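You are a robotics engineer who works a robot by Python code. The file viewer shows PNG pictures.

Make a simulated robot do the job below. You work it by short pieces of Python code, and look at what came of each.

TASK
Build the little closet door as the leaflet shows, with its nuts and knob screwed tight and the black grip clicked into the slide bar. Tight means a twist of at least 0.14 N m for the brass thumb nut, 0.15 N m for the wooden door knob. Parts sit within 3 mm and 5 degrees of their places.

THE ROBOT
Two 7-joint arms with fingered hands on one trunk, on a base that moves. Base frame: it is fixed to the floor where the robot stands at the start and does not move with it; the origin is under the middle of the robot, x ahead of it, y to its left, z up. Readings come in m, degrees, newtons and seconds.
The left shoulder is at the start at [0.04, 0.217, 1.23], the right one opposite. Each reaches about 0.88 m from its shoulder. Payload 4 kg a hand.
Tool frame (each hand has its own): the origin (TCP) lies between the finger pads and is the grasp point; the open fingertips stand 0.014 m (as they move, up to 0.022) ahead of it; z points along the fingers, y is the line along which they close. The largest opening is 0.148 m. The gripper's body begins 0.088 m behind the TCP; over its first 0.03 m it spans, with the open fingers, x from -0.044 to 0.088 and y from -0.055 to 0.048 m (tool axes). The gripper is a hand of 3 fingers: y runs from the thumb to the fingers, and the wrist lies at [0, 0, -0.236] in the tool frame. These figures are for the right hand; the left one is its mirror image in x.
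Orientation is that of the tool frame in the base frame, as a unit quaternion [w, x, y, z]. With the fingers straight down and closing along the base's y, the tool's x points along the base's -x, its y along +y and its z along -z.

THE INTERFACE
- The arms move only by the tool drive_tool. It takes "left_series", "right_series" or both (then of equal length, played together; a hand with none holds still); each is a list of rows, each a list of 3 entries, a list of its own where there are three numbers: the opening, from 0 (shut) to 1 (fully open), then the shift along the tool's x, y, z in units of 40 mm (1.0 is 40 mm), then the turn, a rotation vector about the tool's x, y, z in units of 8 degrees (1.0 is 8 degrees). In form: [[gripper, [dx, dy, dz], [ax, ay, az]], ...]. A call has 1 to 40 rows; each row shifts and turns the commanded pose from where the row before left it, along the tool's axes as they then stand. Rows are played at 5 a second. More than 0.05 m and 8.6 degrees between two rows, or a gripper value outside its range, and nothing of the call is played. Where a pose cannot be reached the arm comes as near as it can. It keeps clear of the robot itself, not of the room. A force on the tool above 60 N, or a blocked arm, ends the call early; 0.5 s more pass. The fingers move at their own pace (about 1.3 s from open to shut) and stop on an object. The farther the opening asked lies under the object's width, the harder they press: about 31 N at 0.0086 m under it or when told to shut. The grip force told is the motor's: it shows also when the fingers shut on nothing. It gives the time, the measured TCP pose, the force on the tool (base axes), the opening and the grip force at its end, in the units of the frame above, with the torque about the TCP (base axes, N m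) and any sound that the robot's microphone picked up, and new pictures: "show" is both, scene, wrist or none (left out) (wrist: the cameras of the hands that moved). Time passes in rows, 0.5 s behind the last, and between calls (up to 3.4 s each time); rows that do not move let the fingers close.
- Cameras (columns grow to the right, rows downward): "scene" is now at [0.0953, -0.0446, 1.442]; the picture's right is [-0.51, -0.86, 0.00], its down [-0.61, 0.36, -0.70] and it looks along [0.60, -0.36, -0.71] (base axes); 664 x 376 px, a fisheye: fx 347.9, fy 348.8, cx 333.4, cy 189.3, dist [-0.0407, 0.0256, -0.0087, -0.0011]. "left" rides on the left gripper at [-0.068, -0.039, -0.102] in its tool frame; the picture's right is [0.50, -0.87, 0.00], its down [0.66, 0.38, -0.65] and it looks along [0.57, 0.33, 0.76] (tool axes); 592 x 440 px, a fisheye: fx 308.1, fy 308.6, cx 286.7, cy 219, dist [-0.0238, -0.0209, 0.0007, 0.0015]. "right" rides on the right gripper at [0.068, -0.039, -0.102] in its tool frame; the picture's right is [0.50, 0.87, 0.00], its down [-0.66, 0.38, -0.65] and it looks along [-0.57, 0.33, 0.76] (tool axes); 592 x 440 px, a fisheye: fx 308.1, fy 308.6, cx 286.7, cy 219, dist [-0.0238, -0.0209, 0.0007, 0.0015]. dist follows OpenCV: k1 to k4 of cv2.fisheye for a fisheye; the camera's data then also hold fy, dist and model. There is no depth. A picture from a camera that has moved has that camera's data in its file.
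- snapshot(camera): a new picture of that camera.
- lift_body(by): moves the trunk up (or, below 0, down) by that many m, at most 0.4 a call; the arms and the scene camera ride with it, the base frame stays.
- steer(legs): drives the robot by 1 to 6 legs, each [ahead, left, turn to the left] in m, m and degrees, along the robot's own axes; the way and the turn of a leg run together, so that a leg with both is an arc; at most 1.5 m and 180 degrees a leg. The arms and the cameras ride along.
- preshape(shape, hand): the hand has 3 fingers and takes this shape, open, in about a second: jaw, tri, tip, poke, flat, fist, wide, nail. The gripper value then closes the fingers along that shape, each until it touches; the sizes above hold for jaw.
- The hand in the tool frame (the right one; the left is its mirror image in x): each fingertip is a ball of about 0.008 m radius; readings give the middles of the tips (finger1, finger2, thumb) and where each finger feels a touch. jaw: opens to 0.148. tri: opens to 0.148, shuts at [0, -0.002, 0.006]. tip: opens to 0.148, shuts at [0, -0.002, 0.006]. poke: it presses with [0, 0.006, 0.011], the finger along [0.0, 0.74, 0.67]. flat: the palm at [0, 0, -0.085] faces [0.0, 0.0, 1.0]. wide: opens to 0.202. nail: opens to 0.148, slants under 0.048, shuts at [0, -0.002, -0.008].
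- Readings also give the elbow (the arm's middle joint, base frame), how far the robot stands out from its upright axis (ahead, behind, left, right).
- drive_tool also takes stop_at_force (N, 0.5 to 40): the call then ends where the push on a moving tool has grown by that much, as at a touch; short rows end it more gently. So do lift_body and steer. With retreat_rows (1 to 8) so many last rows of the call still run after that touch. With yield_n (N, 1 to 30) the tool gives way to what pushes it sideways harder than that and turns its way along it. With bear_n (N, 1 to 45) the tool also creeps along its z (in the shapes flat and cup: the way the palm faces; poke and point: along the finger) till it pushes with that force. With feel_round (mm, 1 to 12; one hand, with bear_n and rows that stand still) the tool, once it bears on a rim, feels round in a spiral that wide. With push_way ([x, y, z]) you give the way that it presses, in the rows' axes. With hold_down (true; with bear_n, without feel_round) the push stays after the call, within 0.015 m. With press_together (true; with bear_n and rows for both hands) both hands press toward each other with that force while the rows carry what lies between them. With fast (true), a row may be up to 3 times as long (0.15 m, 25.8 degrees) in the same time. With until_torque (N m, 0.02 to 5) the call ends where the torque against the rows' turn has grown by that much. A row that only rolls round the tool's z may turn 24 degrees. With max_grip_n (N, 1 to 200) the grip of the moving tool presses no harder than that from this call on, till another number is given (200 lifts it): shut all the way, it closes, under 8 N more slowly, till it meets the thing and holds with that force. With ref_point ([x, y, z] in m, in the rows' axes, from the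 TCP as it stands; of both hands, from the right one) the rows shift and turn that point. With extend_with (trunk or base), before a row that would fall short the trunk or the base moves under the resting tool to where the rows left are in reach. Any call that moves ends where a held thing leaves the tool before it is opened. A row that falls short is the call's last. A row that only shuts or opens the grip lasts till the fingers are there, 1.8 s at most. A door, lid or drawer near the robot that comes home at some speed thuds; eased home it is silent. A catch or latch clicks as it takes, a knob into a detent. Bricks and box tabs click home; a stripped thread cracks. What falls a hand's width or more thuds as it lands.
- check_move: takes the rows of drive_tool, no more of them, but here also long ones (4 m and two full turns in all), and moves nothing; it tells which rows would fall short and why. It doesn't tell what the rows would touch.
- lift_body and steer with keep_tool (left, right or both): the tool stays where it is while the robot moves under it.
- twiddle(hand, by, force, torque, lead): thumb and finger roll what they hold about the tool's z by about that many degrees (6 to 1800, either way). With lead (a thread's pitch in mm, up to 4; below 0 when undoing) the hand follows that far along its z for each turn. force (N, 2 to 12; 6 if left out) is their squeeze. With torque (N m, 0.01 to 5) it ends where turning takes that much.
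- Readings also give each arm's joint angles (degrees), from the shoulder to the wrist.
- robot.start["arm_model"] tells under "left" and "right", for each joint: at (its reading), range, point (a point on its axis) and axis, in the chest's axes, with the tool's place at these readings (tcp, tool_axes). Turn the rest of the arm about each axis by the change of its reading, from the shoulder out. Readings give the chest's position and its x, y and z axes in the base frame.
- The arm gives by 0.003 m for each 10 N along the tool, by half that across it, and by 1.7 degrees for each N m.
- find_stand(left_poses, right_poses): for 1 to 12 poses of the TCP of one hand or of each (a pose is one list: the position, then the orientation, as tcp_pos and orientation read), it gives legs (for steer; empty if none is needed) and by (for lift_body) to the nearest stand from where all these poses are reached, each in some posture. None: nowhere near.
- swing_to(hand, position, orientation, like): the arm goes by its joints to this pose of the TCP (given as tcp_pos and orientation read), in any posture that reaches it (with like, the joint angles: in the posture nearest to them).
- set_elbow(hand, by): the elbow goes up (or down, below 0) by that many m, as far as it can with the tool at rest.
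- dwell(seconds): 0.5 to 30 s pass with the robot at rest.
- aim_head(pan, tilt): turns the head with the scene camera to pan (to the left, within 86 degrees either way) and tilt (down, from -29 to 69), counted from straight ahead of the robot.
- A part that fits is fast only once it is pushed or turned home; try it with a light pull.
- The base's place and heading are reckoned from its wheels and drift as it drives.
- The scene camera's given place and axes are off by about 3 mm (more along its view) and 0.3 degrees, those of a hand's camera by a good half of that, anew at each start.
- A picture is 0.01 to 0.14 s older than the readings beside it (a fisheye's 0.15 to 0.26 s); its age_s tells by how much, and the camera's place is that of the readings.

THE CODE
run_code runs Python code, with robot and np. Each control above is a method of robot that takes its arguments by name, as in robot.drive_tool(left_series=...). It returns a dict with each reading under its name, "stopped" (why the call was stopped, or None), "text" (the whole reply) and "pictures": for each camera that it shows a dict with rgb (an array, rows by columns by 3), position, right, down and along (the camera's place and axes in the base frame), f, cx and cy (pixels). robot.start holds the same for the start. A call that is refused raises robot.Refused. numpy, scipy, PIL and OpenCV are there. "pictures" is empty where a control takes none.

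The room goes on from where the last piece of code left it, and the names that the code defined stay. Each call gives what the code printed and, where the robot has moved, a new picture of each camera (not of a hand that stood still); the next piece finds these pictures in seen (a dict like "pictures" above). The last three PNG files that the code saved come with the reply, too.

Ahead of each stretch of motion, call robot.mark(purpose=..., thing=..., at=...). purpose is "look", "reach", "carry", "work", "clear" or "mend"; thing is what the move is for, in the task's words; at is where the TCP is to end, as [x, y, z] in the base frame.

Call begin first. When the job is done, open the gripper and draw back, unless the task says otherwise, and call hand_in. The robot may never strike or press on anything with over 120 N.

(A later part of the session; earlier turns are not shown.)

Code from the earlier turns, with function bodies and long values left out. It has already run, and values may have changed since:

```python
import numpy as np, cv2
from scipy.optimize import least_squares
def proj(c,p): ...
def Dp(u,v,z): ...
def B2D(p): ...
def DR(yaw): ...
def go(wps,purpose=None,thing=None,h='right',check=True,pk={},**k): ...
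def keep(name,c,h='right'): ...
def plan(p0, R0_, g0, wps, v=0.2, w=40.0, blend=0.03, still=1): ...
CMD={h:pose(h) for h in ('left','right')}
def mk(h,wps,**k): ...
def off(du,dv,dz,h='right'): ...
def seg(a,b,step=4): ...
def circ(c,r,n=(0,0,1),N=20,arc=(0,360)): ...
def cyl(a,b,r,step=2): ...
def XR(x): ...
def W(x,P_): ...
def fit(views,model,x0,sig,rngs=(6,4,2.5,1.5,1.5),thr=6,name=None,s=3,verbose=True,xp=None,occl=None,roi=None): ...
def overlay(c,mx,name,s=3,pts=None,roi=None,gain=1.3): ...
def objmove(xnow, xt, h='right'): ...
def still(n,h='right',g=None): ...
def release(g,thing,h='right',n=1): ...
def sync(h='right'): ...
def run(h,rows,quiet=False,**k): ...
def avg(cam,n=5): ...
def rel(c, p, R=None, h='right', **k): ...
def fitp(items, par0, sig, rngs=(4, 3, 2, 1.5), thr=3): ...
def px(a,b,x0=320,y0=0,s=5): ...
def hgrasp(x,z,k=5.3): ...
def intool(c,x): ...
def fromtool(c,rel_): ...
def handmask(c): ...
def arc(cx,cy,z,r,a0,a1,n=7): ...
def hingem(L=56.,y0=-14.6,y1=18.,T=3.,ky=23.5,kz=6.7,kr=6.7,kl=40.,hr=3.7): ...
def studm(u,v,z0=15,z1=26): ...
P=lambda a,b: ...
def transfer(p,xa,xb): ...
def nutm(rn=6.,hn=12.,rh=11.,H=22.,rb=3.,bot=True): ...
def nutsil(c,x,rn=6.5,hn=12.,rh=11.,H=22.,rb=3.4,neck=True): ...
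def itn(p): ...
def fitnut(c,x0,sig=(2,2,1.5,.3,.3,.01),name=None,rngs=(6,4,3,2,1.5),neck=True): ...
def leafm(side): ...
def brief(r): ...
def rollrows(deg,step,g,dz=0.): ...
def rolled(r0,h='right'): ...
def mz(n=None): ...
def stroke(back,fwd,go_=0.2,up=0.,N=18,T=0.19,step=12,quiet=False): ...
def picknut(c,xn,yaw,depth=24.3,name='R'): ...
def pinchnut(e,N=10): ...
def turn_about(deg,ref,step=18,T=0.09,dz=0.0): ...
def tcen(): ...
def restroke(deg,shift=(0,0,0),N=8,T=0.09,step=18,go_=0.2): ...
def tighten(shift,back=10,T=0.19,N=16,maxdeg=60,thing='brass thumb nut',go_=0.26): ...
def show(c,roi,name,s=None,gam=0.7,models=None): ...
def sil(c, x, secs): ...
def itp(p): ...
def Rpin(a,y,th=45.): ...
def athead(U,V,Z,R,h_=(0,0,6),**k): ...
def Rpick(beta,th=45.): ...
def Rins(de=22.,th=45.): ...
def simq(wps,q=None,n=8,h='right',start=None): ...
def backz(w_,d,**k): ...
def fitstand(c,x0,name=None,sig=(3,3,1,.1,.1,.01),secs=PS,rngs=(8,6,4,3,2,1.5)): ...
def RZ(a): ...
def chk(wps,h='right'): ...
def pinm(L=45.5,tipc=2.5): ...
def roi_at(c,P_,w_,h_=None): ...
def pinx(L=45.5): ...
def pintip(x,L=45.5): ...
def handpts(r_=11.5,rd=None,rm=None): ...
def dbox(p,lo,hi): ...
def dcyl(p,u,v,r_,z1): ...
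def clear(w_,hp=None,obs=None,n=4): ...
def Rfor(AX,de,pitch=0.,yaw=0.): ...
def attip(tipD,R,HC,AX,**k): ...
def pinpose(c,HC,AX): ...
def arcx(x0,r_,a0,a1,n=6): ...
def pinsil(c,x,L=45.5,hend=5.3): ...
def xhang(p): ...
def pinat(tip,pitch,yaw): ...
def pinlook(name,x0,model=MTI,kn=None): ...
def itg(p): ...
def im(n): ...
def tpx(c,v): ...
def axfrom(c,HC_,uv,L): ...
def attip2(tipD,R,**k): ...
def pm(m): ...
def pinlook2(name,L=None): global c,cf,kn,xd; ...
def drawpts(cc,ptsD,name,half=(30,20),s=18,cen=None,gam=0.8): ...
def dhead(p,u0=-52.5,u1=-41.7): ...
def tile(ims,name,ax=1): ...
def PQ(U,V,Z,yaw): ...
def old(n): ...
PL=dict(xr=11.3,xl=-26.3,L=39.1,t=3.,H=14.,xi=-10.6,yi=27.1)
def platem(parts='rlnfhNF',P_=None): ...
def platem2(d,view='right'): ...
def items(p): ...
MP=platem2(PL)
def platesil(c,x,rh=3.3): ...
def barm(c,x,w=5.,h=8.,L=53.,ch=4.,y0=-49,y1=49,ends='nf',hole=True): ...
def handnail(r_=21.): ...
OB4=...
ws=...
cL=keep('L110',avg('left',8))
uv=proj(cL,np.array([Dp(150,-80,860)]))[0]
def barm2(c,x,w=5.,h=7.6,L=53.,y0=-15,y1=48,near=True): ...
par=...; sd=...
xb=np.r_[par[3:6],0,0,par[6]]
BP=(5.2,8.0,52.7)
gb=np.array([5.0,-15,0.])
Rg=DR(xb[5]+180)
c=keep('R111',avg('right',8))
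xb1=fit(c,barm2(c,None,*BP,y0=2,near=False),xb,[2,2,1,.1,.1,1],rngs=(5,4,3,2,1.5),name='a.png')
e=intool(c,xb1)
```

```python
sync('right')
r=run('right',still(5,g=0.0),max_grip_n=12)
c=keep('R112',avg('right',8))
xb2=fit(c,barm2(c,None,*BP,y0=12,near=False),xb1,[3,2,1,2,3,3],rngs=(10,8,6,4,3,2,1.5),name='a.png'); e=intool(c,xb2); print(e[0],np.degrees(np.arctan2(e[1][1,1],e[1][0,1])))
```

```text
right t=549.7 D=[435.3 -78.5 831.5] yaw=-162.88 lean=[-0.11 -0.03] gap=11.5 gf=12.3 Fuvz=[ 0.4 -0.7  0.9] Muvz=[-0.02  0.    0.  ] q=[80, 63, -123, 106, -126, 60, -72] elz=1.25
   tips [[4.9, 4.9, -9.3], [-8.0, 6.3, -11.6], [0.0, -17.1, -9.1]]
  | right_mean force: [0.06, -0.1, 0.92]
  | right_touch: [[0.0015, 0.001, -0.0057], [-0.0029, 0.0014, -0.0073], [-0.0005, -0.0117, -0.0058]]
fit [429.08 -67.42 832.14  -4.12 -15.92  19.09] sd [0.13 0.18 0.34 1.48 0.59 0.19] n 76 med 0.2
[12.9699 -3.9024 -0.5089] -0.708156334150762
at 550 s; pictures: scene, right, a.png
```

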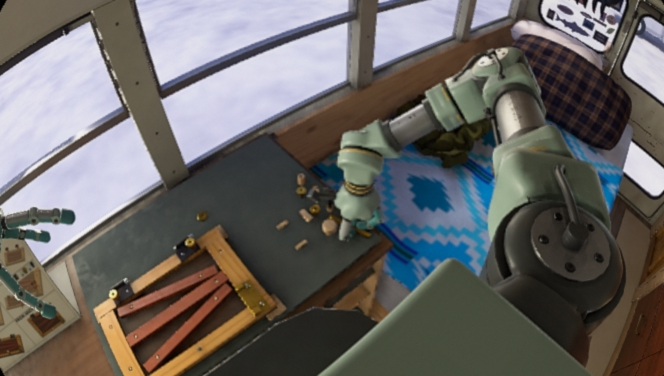

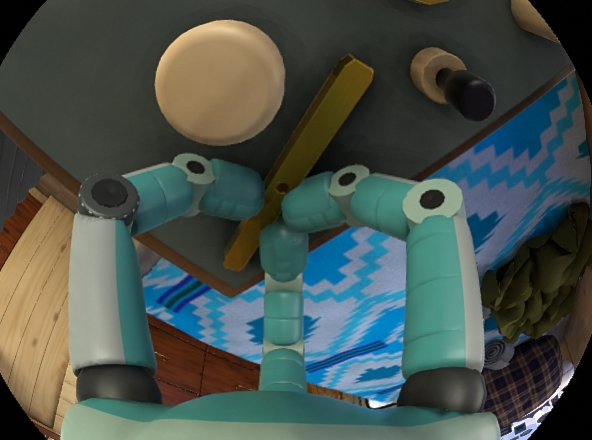

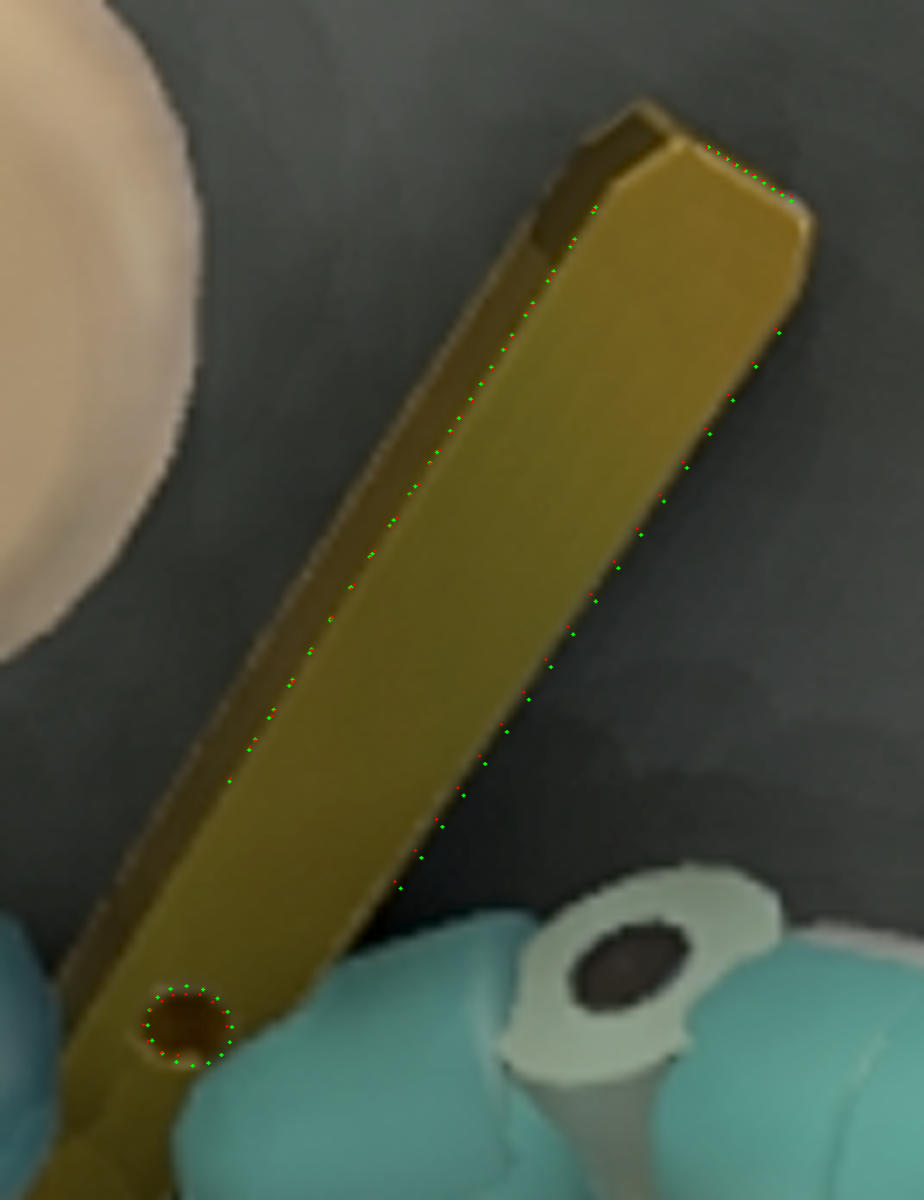

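```python
r=go([dict(p=off(0,0,6),R=CMD['right'][1])],'carry','slide bar',pk=dict(v=0.012,still=2))
c=keep('R113',avg('right',8))
xb2=fit(im('R112'),barm2(c,None,*BP,y0=12,near=False),np.r_[426.3,-66.8,831.9,0,0,19],[2,2,.3,.3,1,2],rngs=(3,2,1.5),name='b.png'); eb2=intool(im('R112'),xb2); print(eb2[0],np.degrees(np.arctan2(eb2[1][1,1],eb2[1][0,1])))
overlay(c,[(barm2(c,None,*BP,y0=12,near=False)+[seg((-2.5,-52.7,7.7),(2.5,-52.7,7.7),.5),seg((5.2,-48,7.7),(5.2,-35,7.7),2)],fromtool(c,eb2))],'a.png')
```

```text
right t=551.3 D=[434.1 -78.3 836.6] yaw=-162.76 lean=[-0.14  0.08] gap=10.6 gf=12.2 Fuvz=[ 0.3  0.5 -0.8] Muvz=[-0.02  0.01  0.01] q=[81, 64, -123, 107, -126, 61, -72] elz=1.25
   tips [[4.9, 4.9, -9.3], [-7.1, 6.2, -11.3], [-0.5, -16.8, -7.5]]
  | right_mean force: [-0.24, -0.08, -0.58]
  | right_touch: [[0.0019, 0.001, -0.0065], [-0.0028, 0.0013, -0.0068], [-0.0003, -0.0112, -0.0058]]
fit [426.37 -67.67 831.96  -0.01   1.77  18.94] sd [0.13 0.08 0.19 0.29 0.64 0.18] n 78 med 0.16
[13.5339 -6.5609 -0.326 ] -1.700059399914661
at 551 s; pictures: scene, right, b.png, a.png
```

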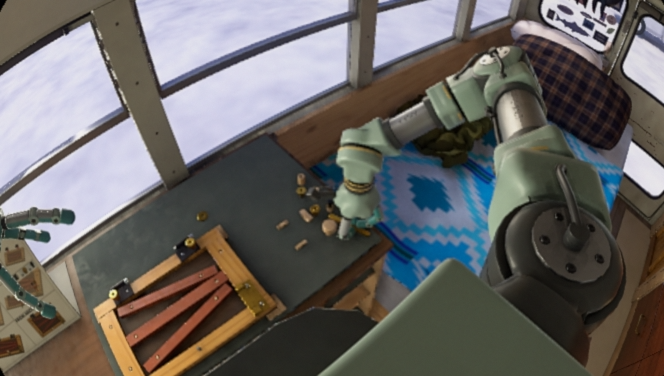

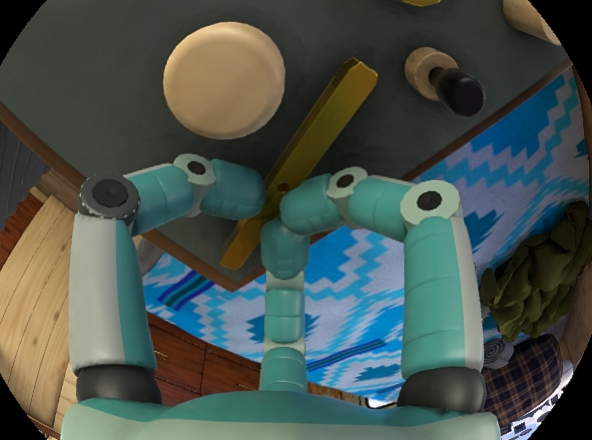

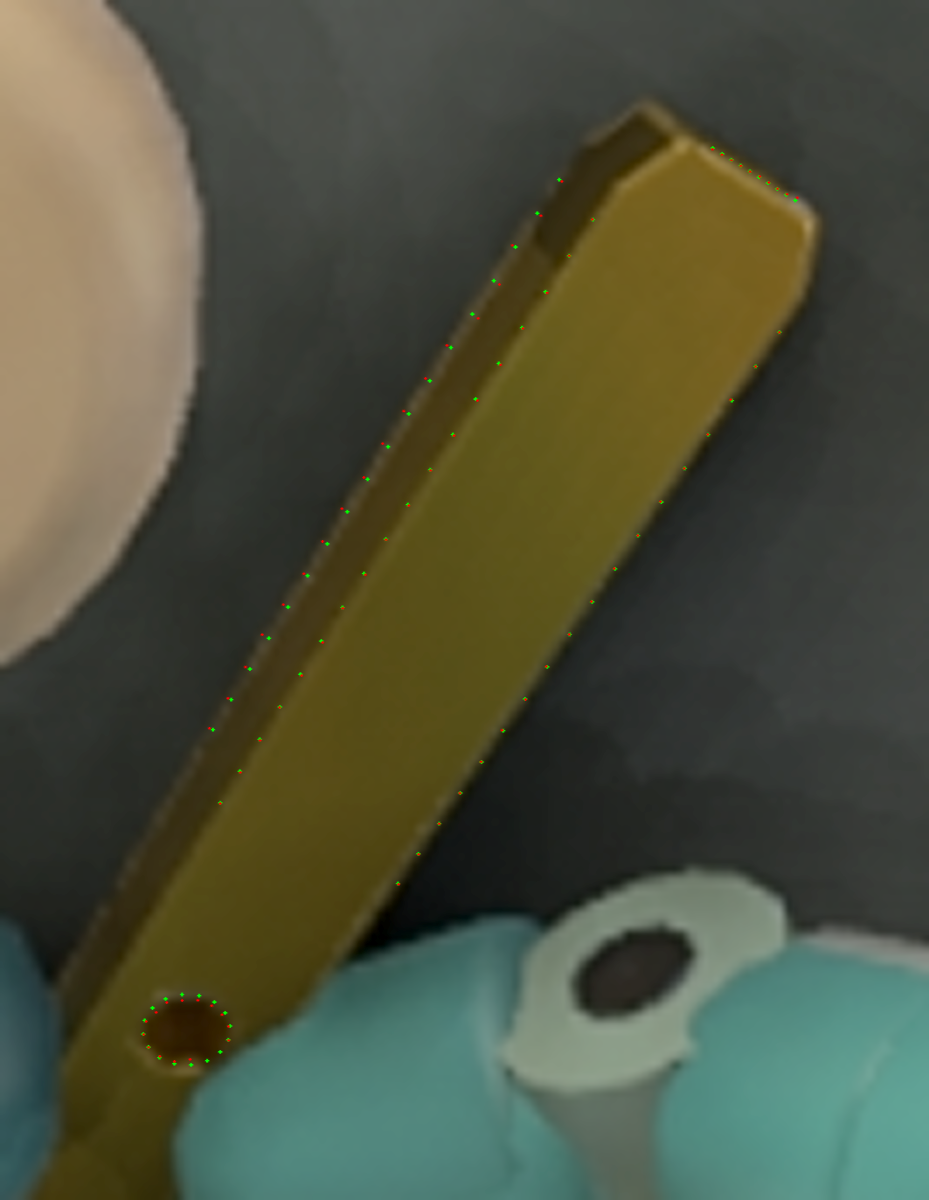

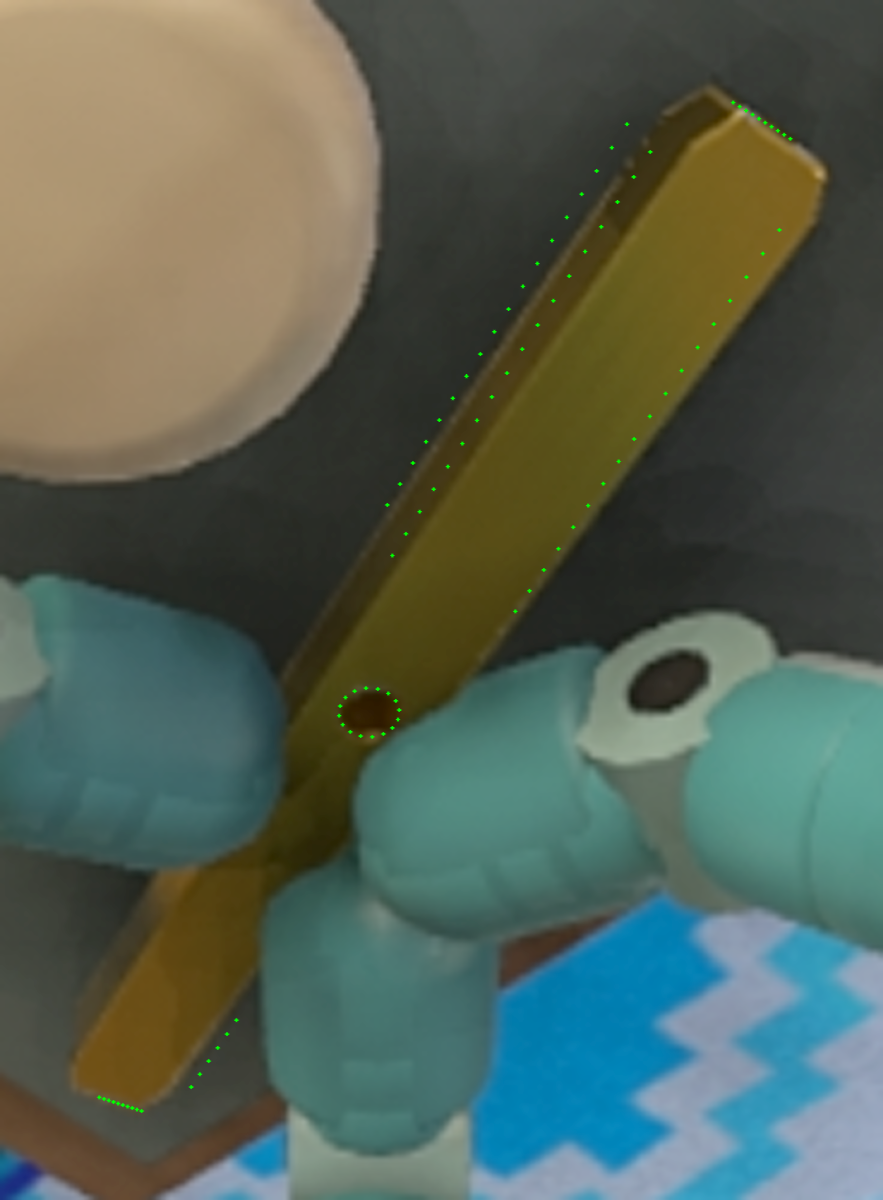

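```python
MB=barm2(c,None,*BP,y0=14,near=False)+[seg((-2.2,-52.7,7.7),(2.2,-52.7,7.7),.4),seg((5.2,-48,7.7),(5.2,-36,7.7),1.5)]
def barinfo(c,x):
    e=intool(c,x); R_=e[1]; print('centre',e[0].round(2),'yaw %.2f'%np.degrees(np.arctan2(R_[1,1],R_[0,1])),'noseup %.2f'%np.degrees(-np.arcsin(R_[2,1])),'roll %.2f'%np.degrees(np.arcsin(R_[2,0])),'tip',(e[0]+R_@[0,52.7,0]).round(2)); return e
for n,x0 in (('R111',xb1),('R112',xb2),('R113',fromtool(c,eb2)+[0,0,0,0,0,-1.7])):
    cc=im(n); x=fit(cc,MB,x0,[2,2,1,2,3,2],rngs=(3,2,1.5),name='a.png'); eb=barinfo(cc,x)
xb3=x
```

```text
fit [427.34 -66.31 832.13   0.2    0.72  17.25] sd [0.12 0.08 0.21 0.24 0.65 0.11] n 94 med 0.09
centre [14.01 -5.03 -0.31] yaw -0.01 noseup 0.30 roll 0.64 tip [66.71 -5.05 -0.59]
fit [425.98 -67.61 832.32   0.8    4.04  19.31] sd [0.11 0.07 0.21 0.23 0.6  0.12] n 93 med 0.09
centre [13.7  -6.92 -0.68] yaw -2.02 noseup 0.91 roll 3.96 tip [66.36 -8.77 -1.52]
fit [425.81 -67.77 838.31   0.67   5.25  17.15] sd [0.11 0.08 0.22 0.24 0.58 0.13] n 92 med 0.08
centre [13.6  -6.81 -0.44] yaw -0.01 noseup 0.73 roll 5.14 tip [66.3  -6.82 -1.11]
at 551 s; pictures: a.png
```

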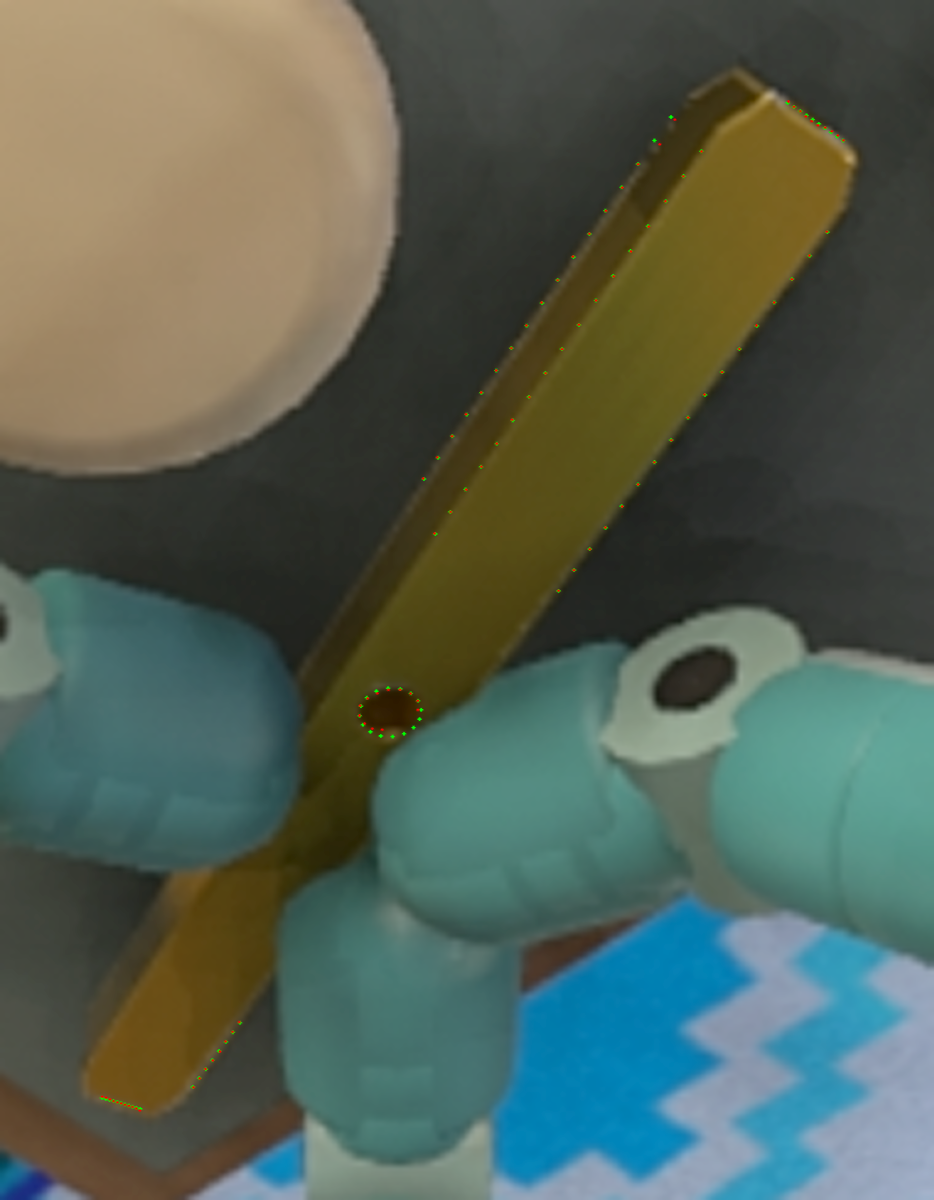

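```python
xb3c=xb3.copy(); xb3c[3]-=0.3; xb3c[4]-=0.6
ws=[objmove(xb3c,np.r_[425,-72,888,0,2,16]),objmove(xb3c,np.r_[300,-165,888,1,0,6]),objmove(xb3c,np.r_[142,-184,876,2,0,0]),objmove(xb3c,np.r_[142,-183,858.5,2,0,0])]
ws[0]['v']=0.08; ws[3]['v']=0.05
p,Rc=CMD['right']; seq=plan(p,Rc,0,ws,v=0.15,w=30,blend=0.025)
def barpts(e): return [('bar',e[0]+e[1]@np.array([0,y,4.]),6.5) for y in np.linspace(-50,50,11)]
OB4['door']=lambda p:dbox(p,(-180,-120,0),(180,120,854.2)) 
for p_,R_,g_ in seq[::2]: print(B2D(p_).round(),clear(dict(p=p_,R=R_),handnail(12)+barpts(eb),OB4,1))
print(robot.check_move(right_series=mk('right',ws,v=0.15,w=30,blend=0.025))['text'][:300])
```

```text
[435. -80. 845.] [('th1/knob', 10.3)]
[432. -84. 878.] [('bar/knob', 8.3)]
[ 392. -115.  887.] [('bar/knob', 9.4)]
[ 344. -150.  887.] [('bar/knob', 42.7)]
[ 292. -179.  886.] [('f12/knob', 91.2)]
[ 233. -187.  882.] [('bar/door', 47.6)]
[ 174. -194.  877.] [('bar/loops', 19.4)]
[ 147. -197.  863.] [('bar/loops', 4.8)]
[ 147. -196.  858.] [('bar/loops', 4.5)]
every row is in reach
right fingertips at the last pose, as now bent (base frame): [[0.364, -0.207, 0.868], [0.352, -0.205, 0.868], [0.364, -0.186, 0.864]]
at 551 s; pictures: scene
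```

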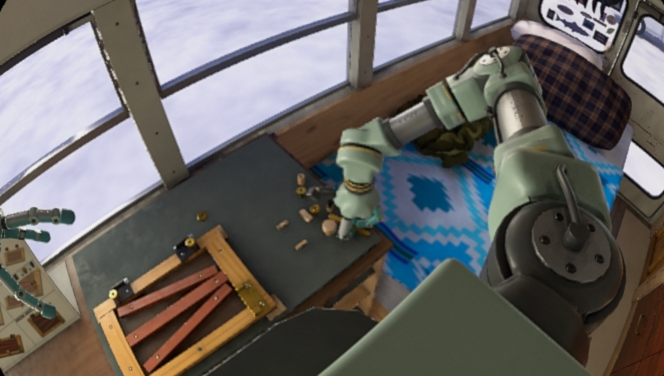

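```python
r=go(ws,'carry','slide bar',pk=dict(v=0.15,w=30,blend=0.025,still=2))
c=keep('R114',avg('right',12))
xb4=fit(c,MB,fromtool(c,eb),[1,1,1,2,2,2],rngs=(4,3,2,1.5),name='a.png'); eb4=barinfo(c,xb4)
xP=np.r_[157.5,-80,854.2,0,0,0]
overlay(c,[(MP,xP)],'b.png',roi=(300,0,480,130))
```

```text
right t=555.7 D=[ 145.9 -196.   857.7] yaw=179.78 lean=[4.64 1.62] gap=10.2 gf=11.4 Fuvz=[ 0.3  0.1 -0.3] Muvz=[ 0.01 -0.02 -0.01] q=[68, 22, -115, 132, -160, 104, -5] elz=1.15
   tips [[4.9, 4.9, -9.3], [-7.1, 6.2, -11.3], [-0.7, -16.7, -8.2]]
  | right_mean force: [-0.02, -0.02, -0.76]
  | right_touch: [[0.0011, 0.002, -0.0053], -, [0.0001, -0.0108, -0.0039]]
fit [ 139.69 -182.17  855.5    -0.56    0.92   -0.19] sd [0.12 0.09 0.25 0.28 0.58 0.14] n 92 med 0.16
centre [13.29 -7.26  1.24] yaw -0.19 noseup -2.17 roll 5.65 tip [65.95 -7.44  3.24]
at 556 s; pictures: scene, right, a.png, b.png
```

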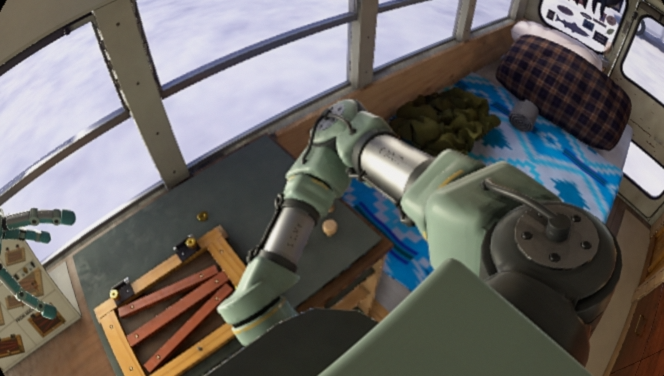

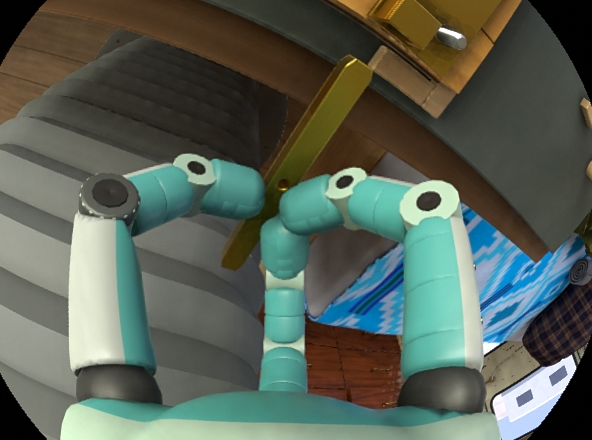

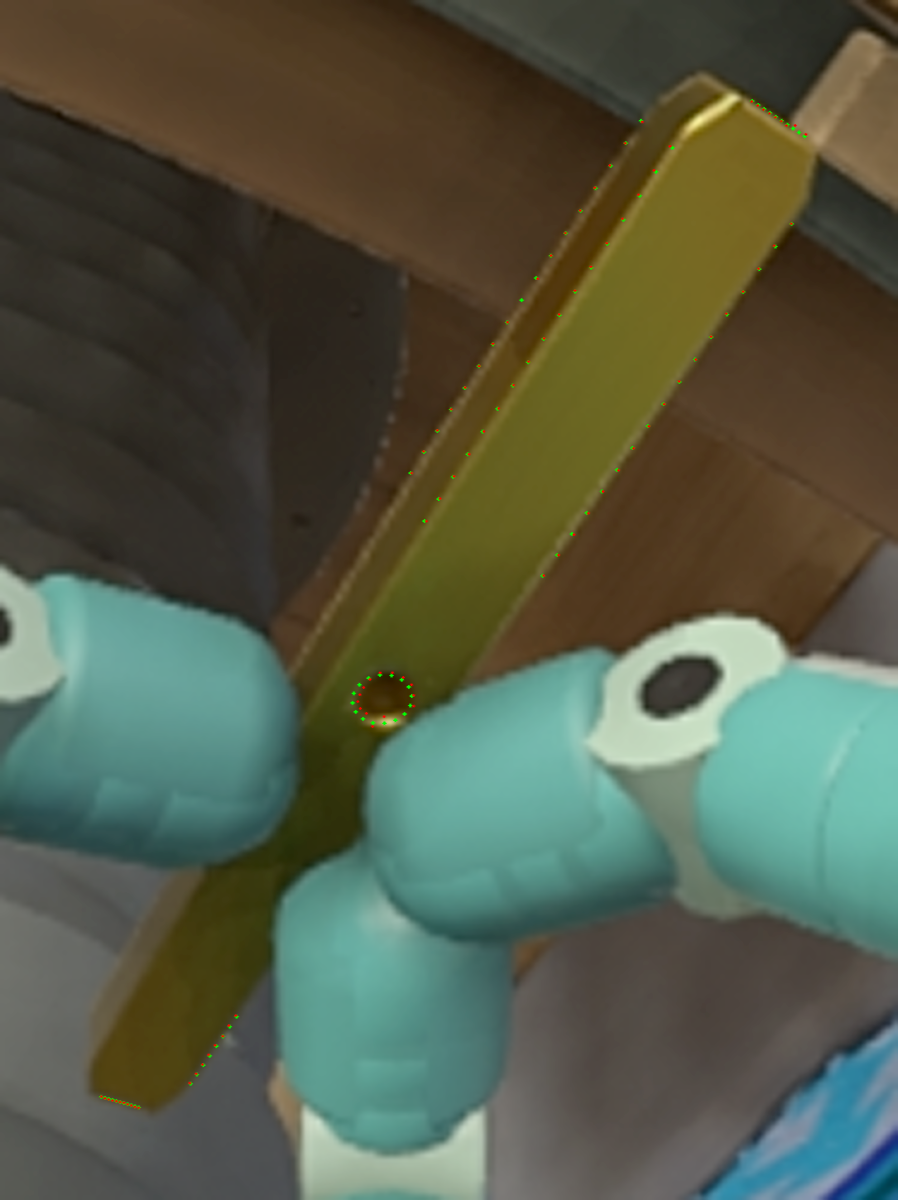

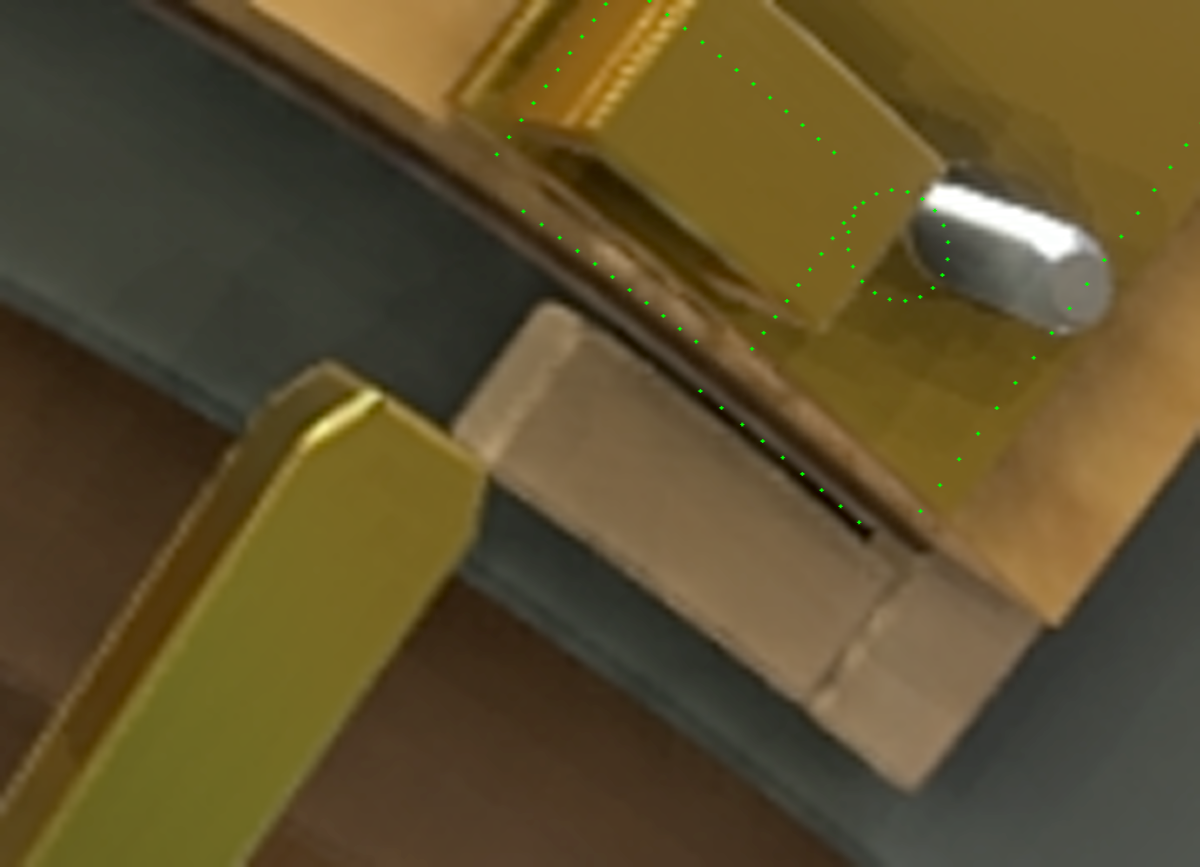

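```python
d=PL
MM=[seg((d['xo']+.7,-d['Lo'],d['H']-.3),(d['xi']-.7,-d['Lo'],d['H']-.3),.7),seg((d['xi'],-d['Lo']+1,d['H']-.3),(d['xi'],-d['yi']-4,d['H']-.3),.7),seg((d['xo']+5,-d['yi'],d['H']-.3),(d['xi']-1,-d['yi'],d['H']-.3),.7),
    seg((d['xo']+.3,-d['Lo']+1,d['H']),(d['xo']+.3,-d['Lo']+7,d['H']),.7),seg((d['xl'],-d['L']+1,0.3),(d['xl'],-d['L']+7,0.3),.7),seg((d['xr'],-d['L']+1,2.7),(d['xr'],-d['L']+8,2.7),.7),seg((d['xr'],-22,2.7),(d['xr'],-15,2.7),.7),seg((-6,-d['L'],2.7),(d['xr']-1,-d['L'],2.7),.7),
    cyl((0,-25,5),(0,-25,11),2.9,.7),circ((0,-25,13.4),2.1)]
xP1=fit(c,MM,np.r_[158.5,-76.3,854.2,0,0,0],[3,3,2,.3,.3,1],rngs=(5,4,3,2,1.5),name='a.png',thr=4)
mouth=lambda x,z=3.0:B2D(W(x,np.array([-16.9,-38.4,z])))
btip=lambda x,z=0.:B2D(W(x,np.array([0,52.7,z])))
print('mouth floor',mouth(xP1).round(2),'tip bottom',btip(xb4).round(2))
```

```text
fit [161.32 -77.12 855.58  -0.07   0.29  -2.93] sd [0.21 0.1  0.3  0.28 0.23 0.21] n 131 med 0.35
mouth floor [ 142.5  -114.61  858.71] tip bottom [ 139.85 -129.48  854.99]
at 556 s; pictures: a.png
```

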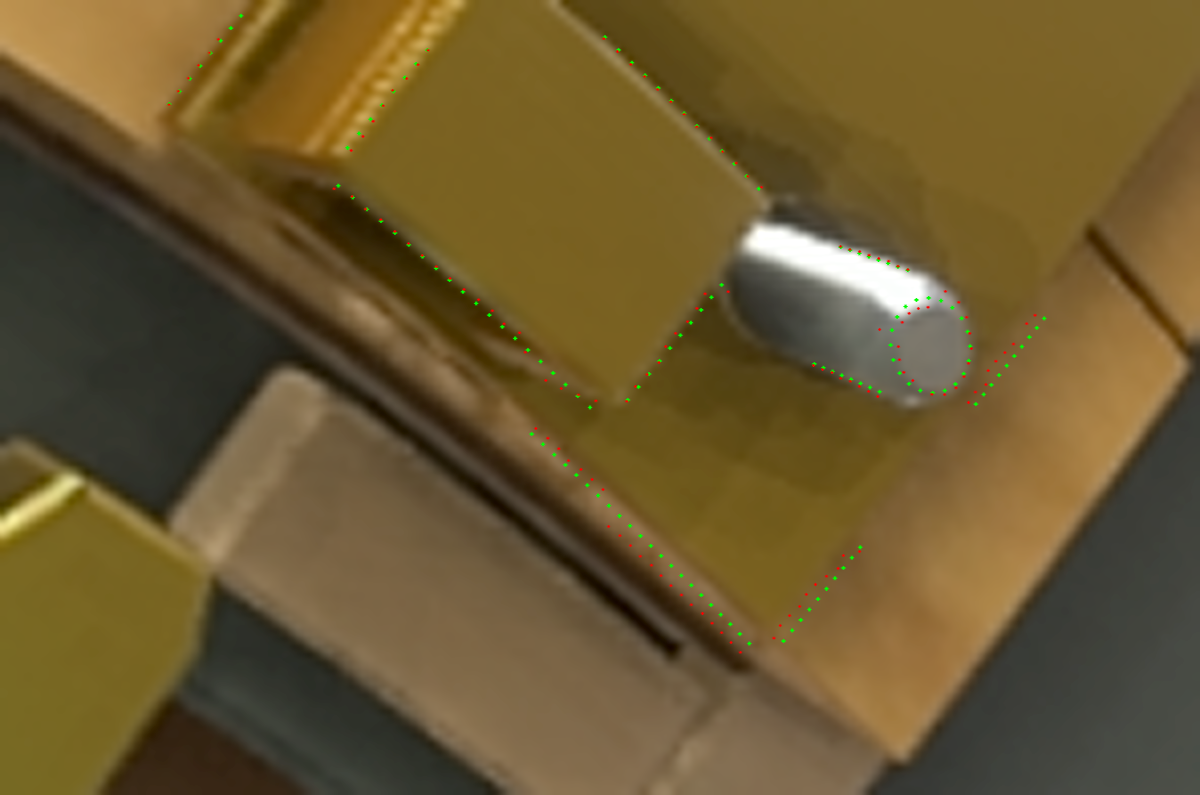

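```python
show(c,(365,0,500,100),'b.png',9,gam=0.8)
```

```text
b.png origin 365 0 scale 9
at 556 s; pictures: b.png
```

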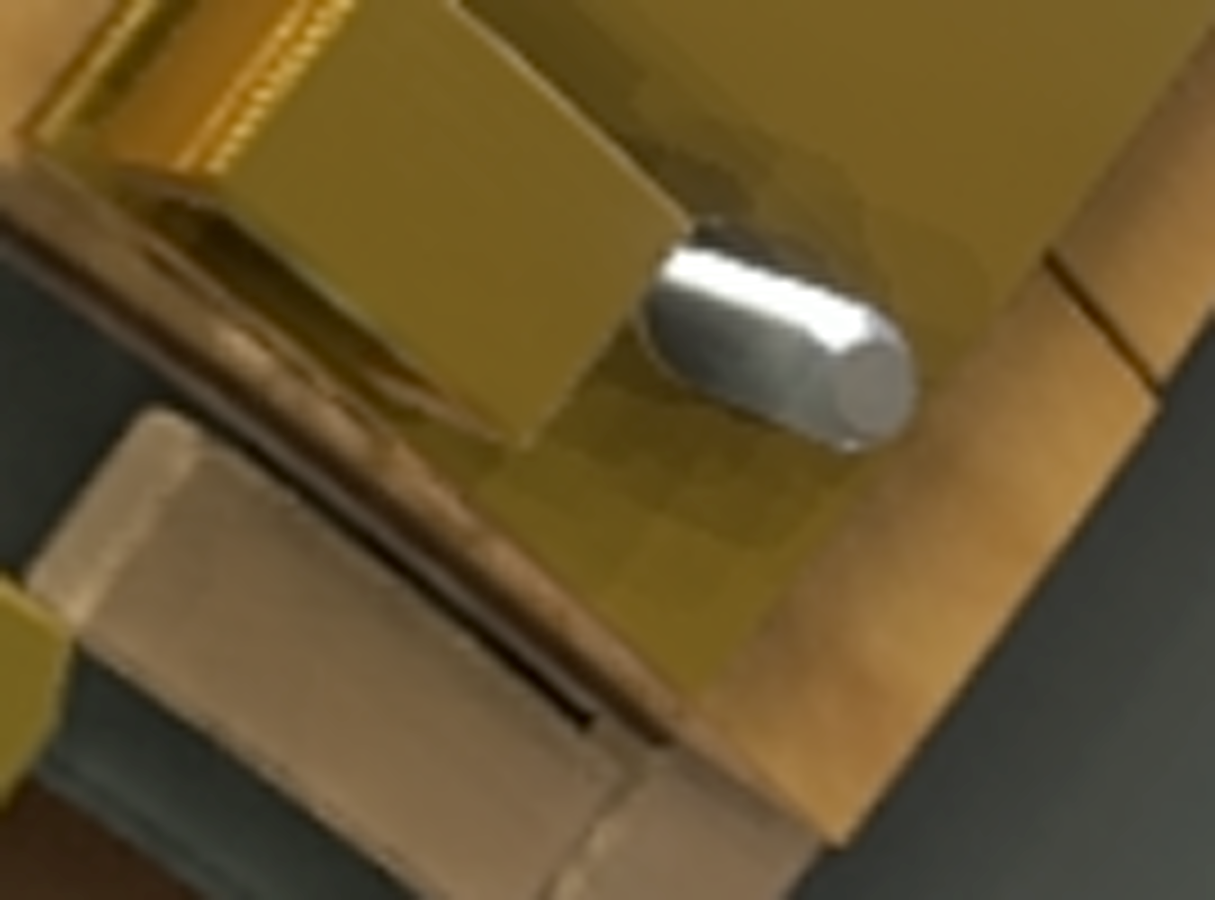

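```python
def pnp(c,pts,lines,x0,sig):
    x0=np.array(x0,float)
    def f(x):
        r=[(proj(c,W(x,np.array([P3],float)))[0]-uv)/0.5 for P3,uv in pts]
        for A,B,uv in lines:
            q=proj(c,W(x,np.linspace(np.array(A,float),np.array(B,float),80))); i=np.argmin(np.linalg.norm(q-uv,axis=1)); i=min(i,78); t=q[i+1]-q[i]; t/=np.linalg.norm(t)
            r.append([((np.array(uv)-q[i])@[-t[1],t[0]])/0.4])
        return np.r_[np.concatenate(r),(x-x0)/sig]
    so=least_squares(f,x0); print(so.x.round(2),np.sqrt(np.diag(np.linalg.inv(so.jac.T@so.jac))).round(2),(so.fun[:-6]*.5).round(1)); return so.x
q=lambda a,b:np.array(px(a,b,365,0,9))
pts=[((d['xi'],-d['Lo'],d['H']-.2),q(522,447)),((d['xi'],-d['yi'],d['H']-.2),q(697,228)),((d['xo'],-d['Lo'],d['H']-.2),q(208,186)),((d['xr'],-d['L'],2.8),q(697,692)),((d['xl'],-d['L'],2.8),q(42,148))]
lines=[((d['xr'],-39,2.8),(d['xr'],10,2.8),q(1047,250)),((d['xr'],-39,2.8),(d['xr'],10,2.8),q(1210,32)),((d['xl'],-39,2.8),(d['xl'],10,2.8),q(150,10)),((d['xo'],-d['yi'],13.7),(d['xi'],-d['yi'],13.7),q(455,3)),((d['xl'],-d['L'],2.8),(d['xr'],-d['L'],2.8),q(400,445))]
xP1=pnp(c,pts,lines,np.r_[160,-77,854.2,0,0,0],np.array([3,3,2,.3,.3,1]))
print('mouth floor',mouth(xP1).round(2))
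xD1=pnp(c,[((180,-120,14),q(843,845)),((157.5,-105,27.4),q(873,390)),((180,-90,14),q(1160,400))],[((180,-120,14),(180,-60,14),q(1213,318)),((150,-90,14),(180,-90,14),q(1050,255)),((100,-120,14),(180,-120,14),q(10,162))],np.r_[2,3,840.2,0,0,0],np.array([3,3,2,.3,.3,1]))
print(B2D(W(xD1,np.array([157.5,-80,14]))))
xP2=fit(c,MM[:-2],xP1,[.5,.5,.5,.2,.2,.3],rngs=(1.5,1.2),name='a.png',thr=3); print('mouth floor',mouth(xP2).round(2))
```

```text
[162.3  -75.66 851.98   0.16   0.1   -1.61] [0.31 0.12 0.46 0.25 0.24 0.24] [-0.6  0.8 -0.1 -0.5 -0.8  0.2 -0.2  1.3  0.3  0.3  0.2  0.4 -0.3  0.6  1.3]
mouth floor [ 144.33 -113.58  854.91]
[  4.91   3.77 838.45   0.39   0.21   0.49] [0.53 0.6  1.09 0.26 0.24 0.24] [-0.2 -0.2  1.2 -1.6  0.1  0.  -0.4 -1.2 -0.7]
[163.1354 -74.9701 851.3256]
fit [162.23 -76.1  852.48   0.06   0.12  -1.79] sd [0.2  0.08 0.31 0.19 0.18 0.18] n 99 med 0.23
mouth floor [ 144.15 -113.96  855.48]
at 556 s; pictures: a.png
```

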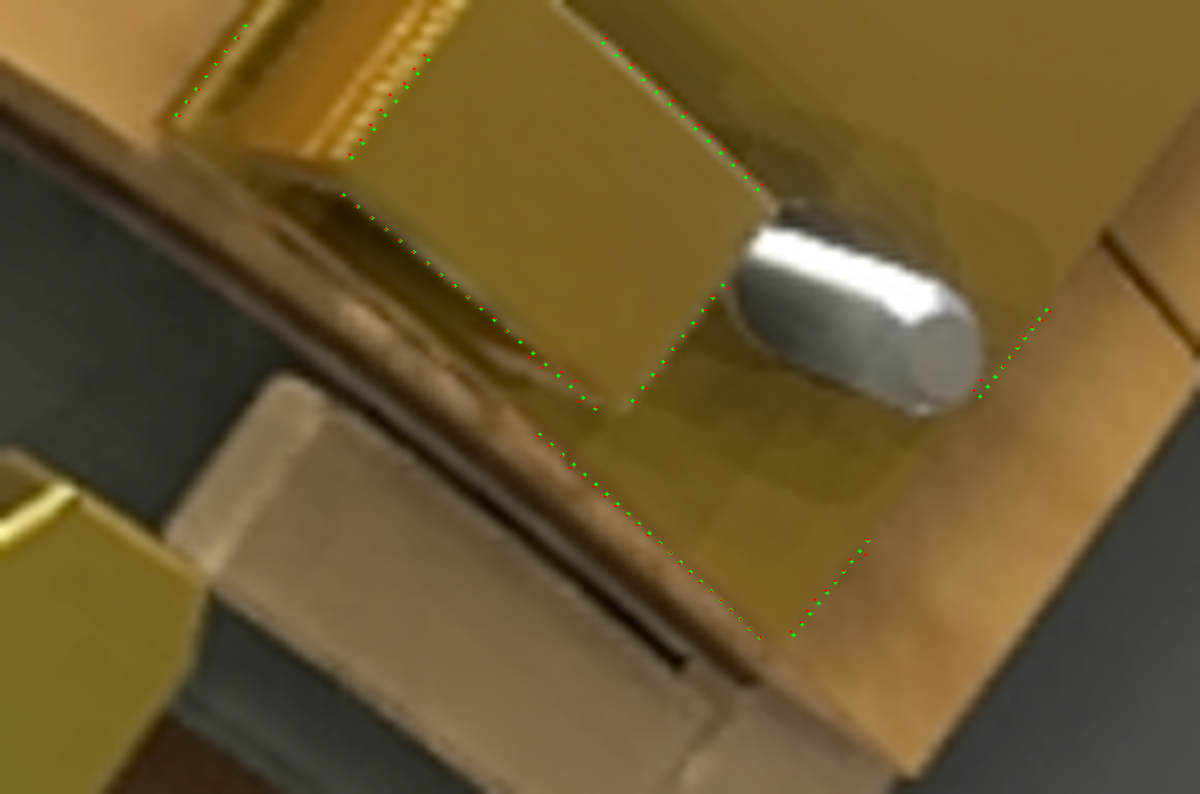

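```python
xP=(xP1+xP2)/2
def barat(dy,dz,pitch,xP,dx=0.,yaw=None):
    # bar pose whose nose's bottom edge is dy past the loop's face and dz above the plate
    x=np.r_[0,0,0,pitch,0.6,xP[5] if yaw is None else yaw]; t=B2D(W(xP,np.array([-16.9+dx,-38.4+dy,3+dz]))); x[:3]=t-XR(x)@np.array([0,52.7,0]); return x
def barlook(name,n=6,show_=True):
    global c,xb5,eb4,xP
    c=keep(name,avg('right',n))
    xb5=fit(c,MB,fromtool(c,eb4),[1,1,1,2,2,2],rngs=(4,3,2,1.5),verbose=False); eb4=barinfo(c,xb5)
    xP=fit(c,MM[:-2],xP,[1.5,1.5,1.,.2,.2,.4],rngs=(5,4,3,2,1.5),thr=3)
    rel_=XR(xP).T@(btip(xb5)-xP[:3])-[-16.9,-38.4,3]; print('nose vs mouth',rel_.round(2),'bar angles',xb5[3:].round(2))
    if show_: overlay(c,[(MB,xb5),(MM,xP)],'a.png',roi=(300,0,470,150))
    return rel_
w1=objmove(xb4,barat(-5,1.8,3,xP,yaw=-1.2)); w2=objmove(xb4,barat(3,1.8,3,xP,yaw=-1.2))
r=go([dict(w1,v=0.025),dict(w2,v=0.012)],'work','slide bar',pk=dict(blend=0.002,w=10,still=0),stop_at_force=2.5)
rel_=barlook('R115')
```

```text
right t=557.7 D=[ 150.5 -180.6  854.7] yaw=179.14 lean=[5.28 5.  ] gap=10.1 gf=11.6 Fuvz=[-1.6 -2.   0.2] Muvz=[ 0.04 -0.01  0.01] q=[68, 22, -116, 131, -164, 105, -4] elz=1.16
   tips [[4.4, 5.5, -10.2], [-7.8, 6.9, -11.6], [-0.4, -16.6, -7.8]]
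  STOPPED: stopped in row 7 (right hand): the force on the tool changed by as much as was asked; the commanded pose now lies on the row's line, as far along as the tool got
  | right_touch: [[-0.0004, 0.0019, -0.0058], -, [0.0, -0.011, -0.0047]]
  | stopped in row 7 (right hand): the force on the tool changed by as much as was asked; the commanded pose now lies on the row's line, as far along as the tool got
centre [14.15 -7.6   0.38] yaw -0.02 noseup -2.20 roll 5.36 tip [66.81 -7.62  2.4 ]
fit [162.68 -77.12 854.5   -0.04   0.24  -2.24] sd [0.23 0.07 0.37 0.19 0.18 0.2 ] n 96 med 0.25
nose vs mouth [1.17 0.64 0.2 ] bar angles [ 2.88  0.23 -1.13]
at 558 s; pictures: scene, right, a.png
```

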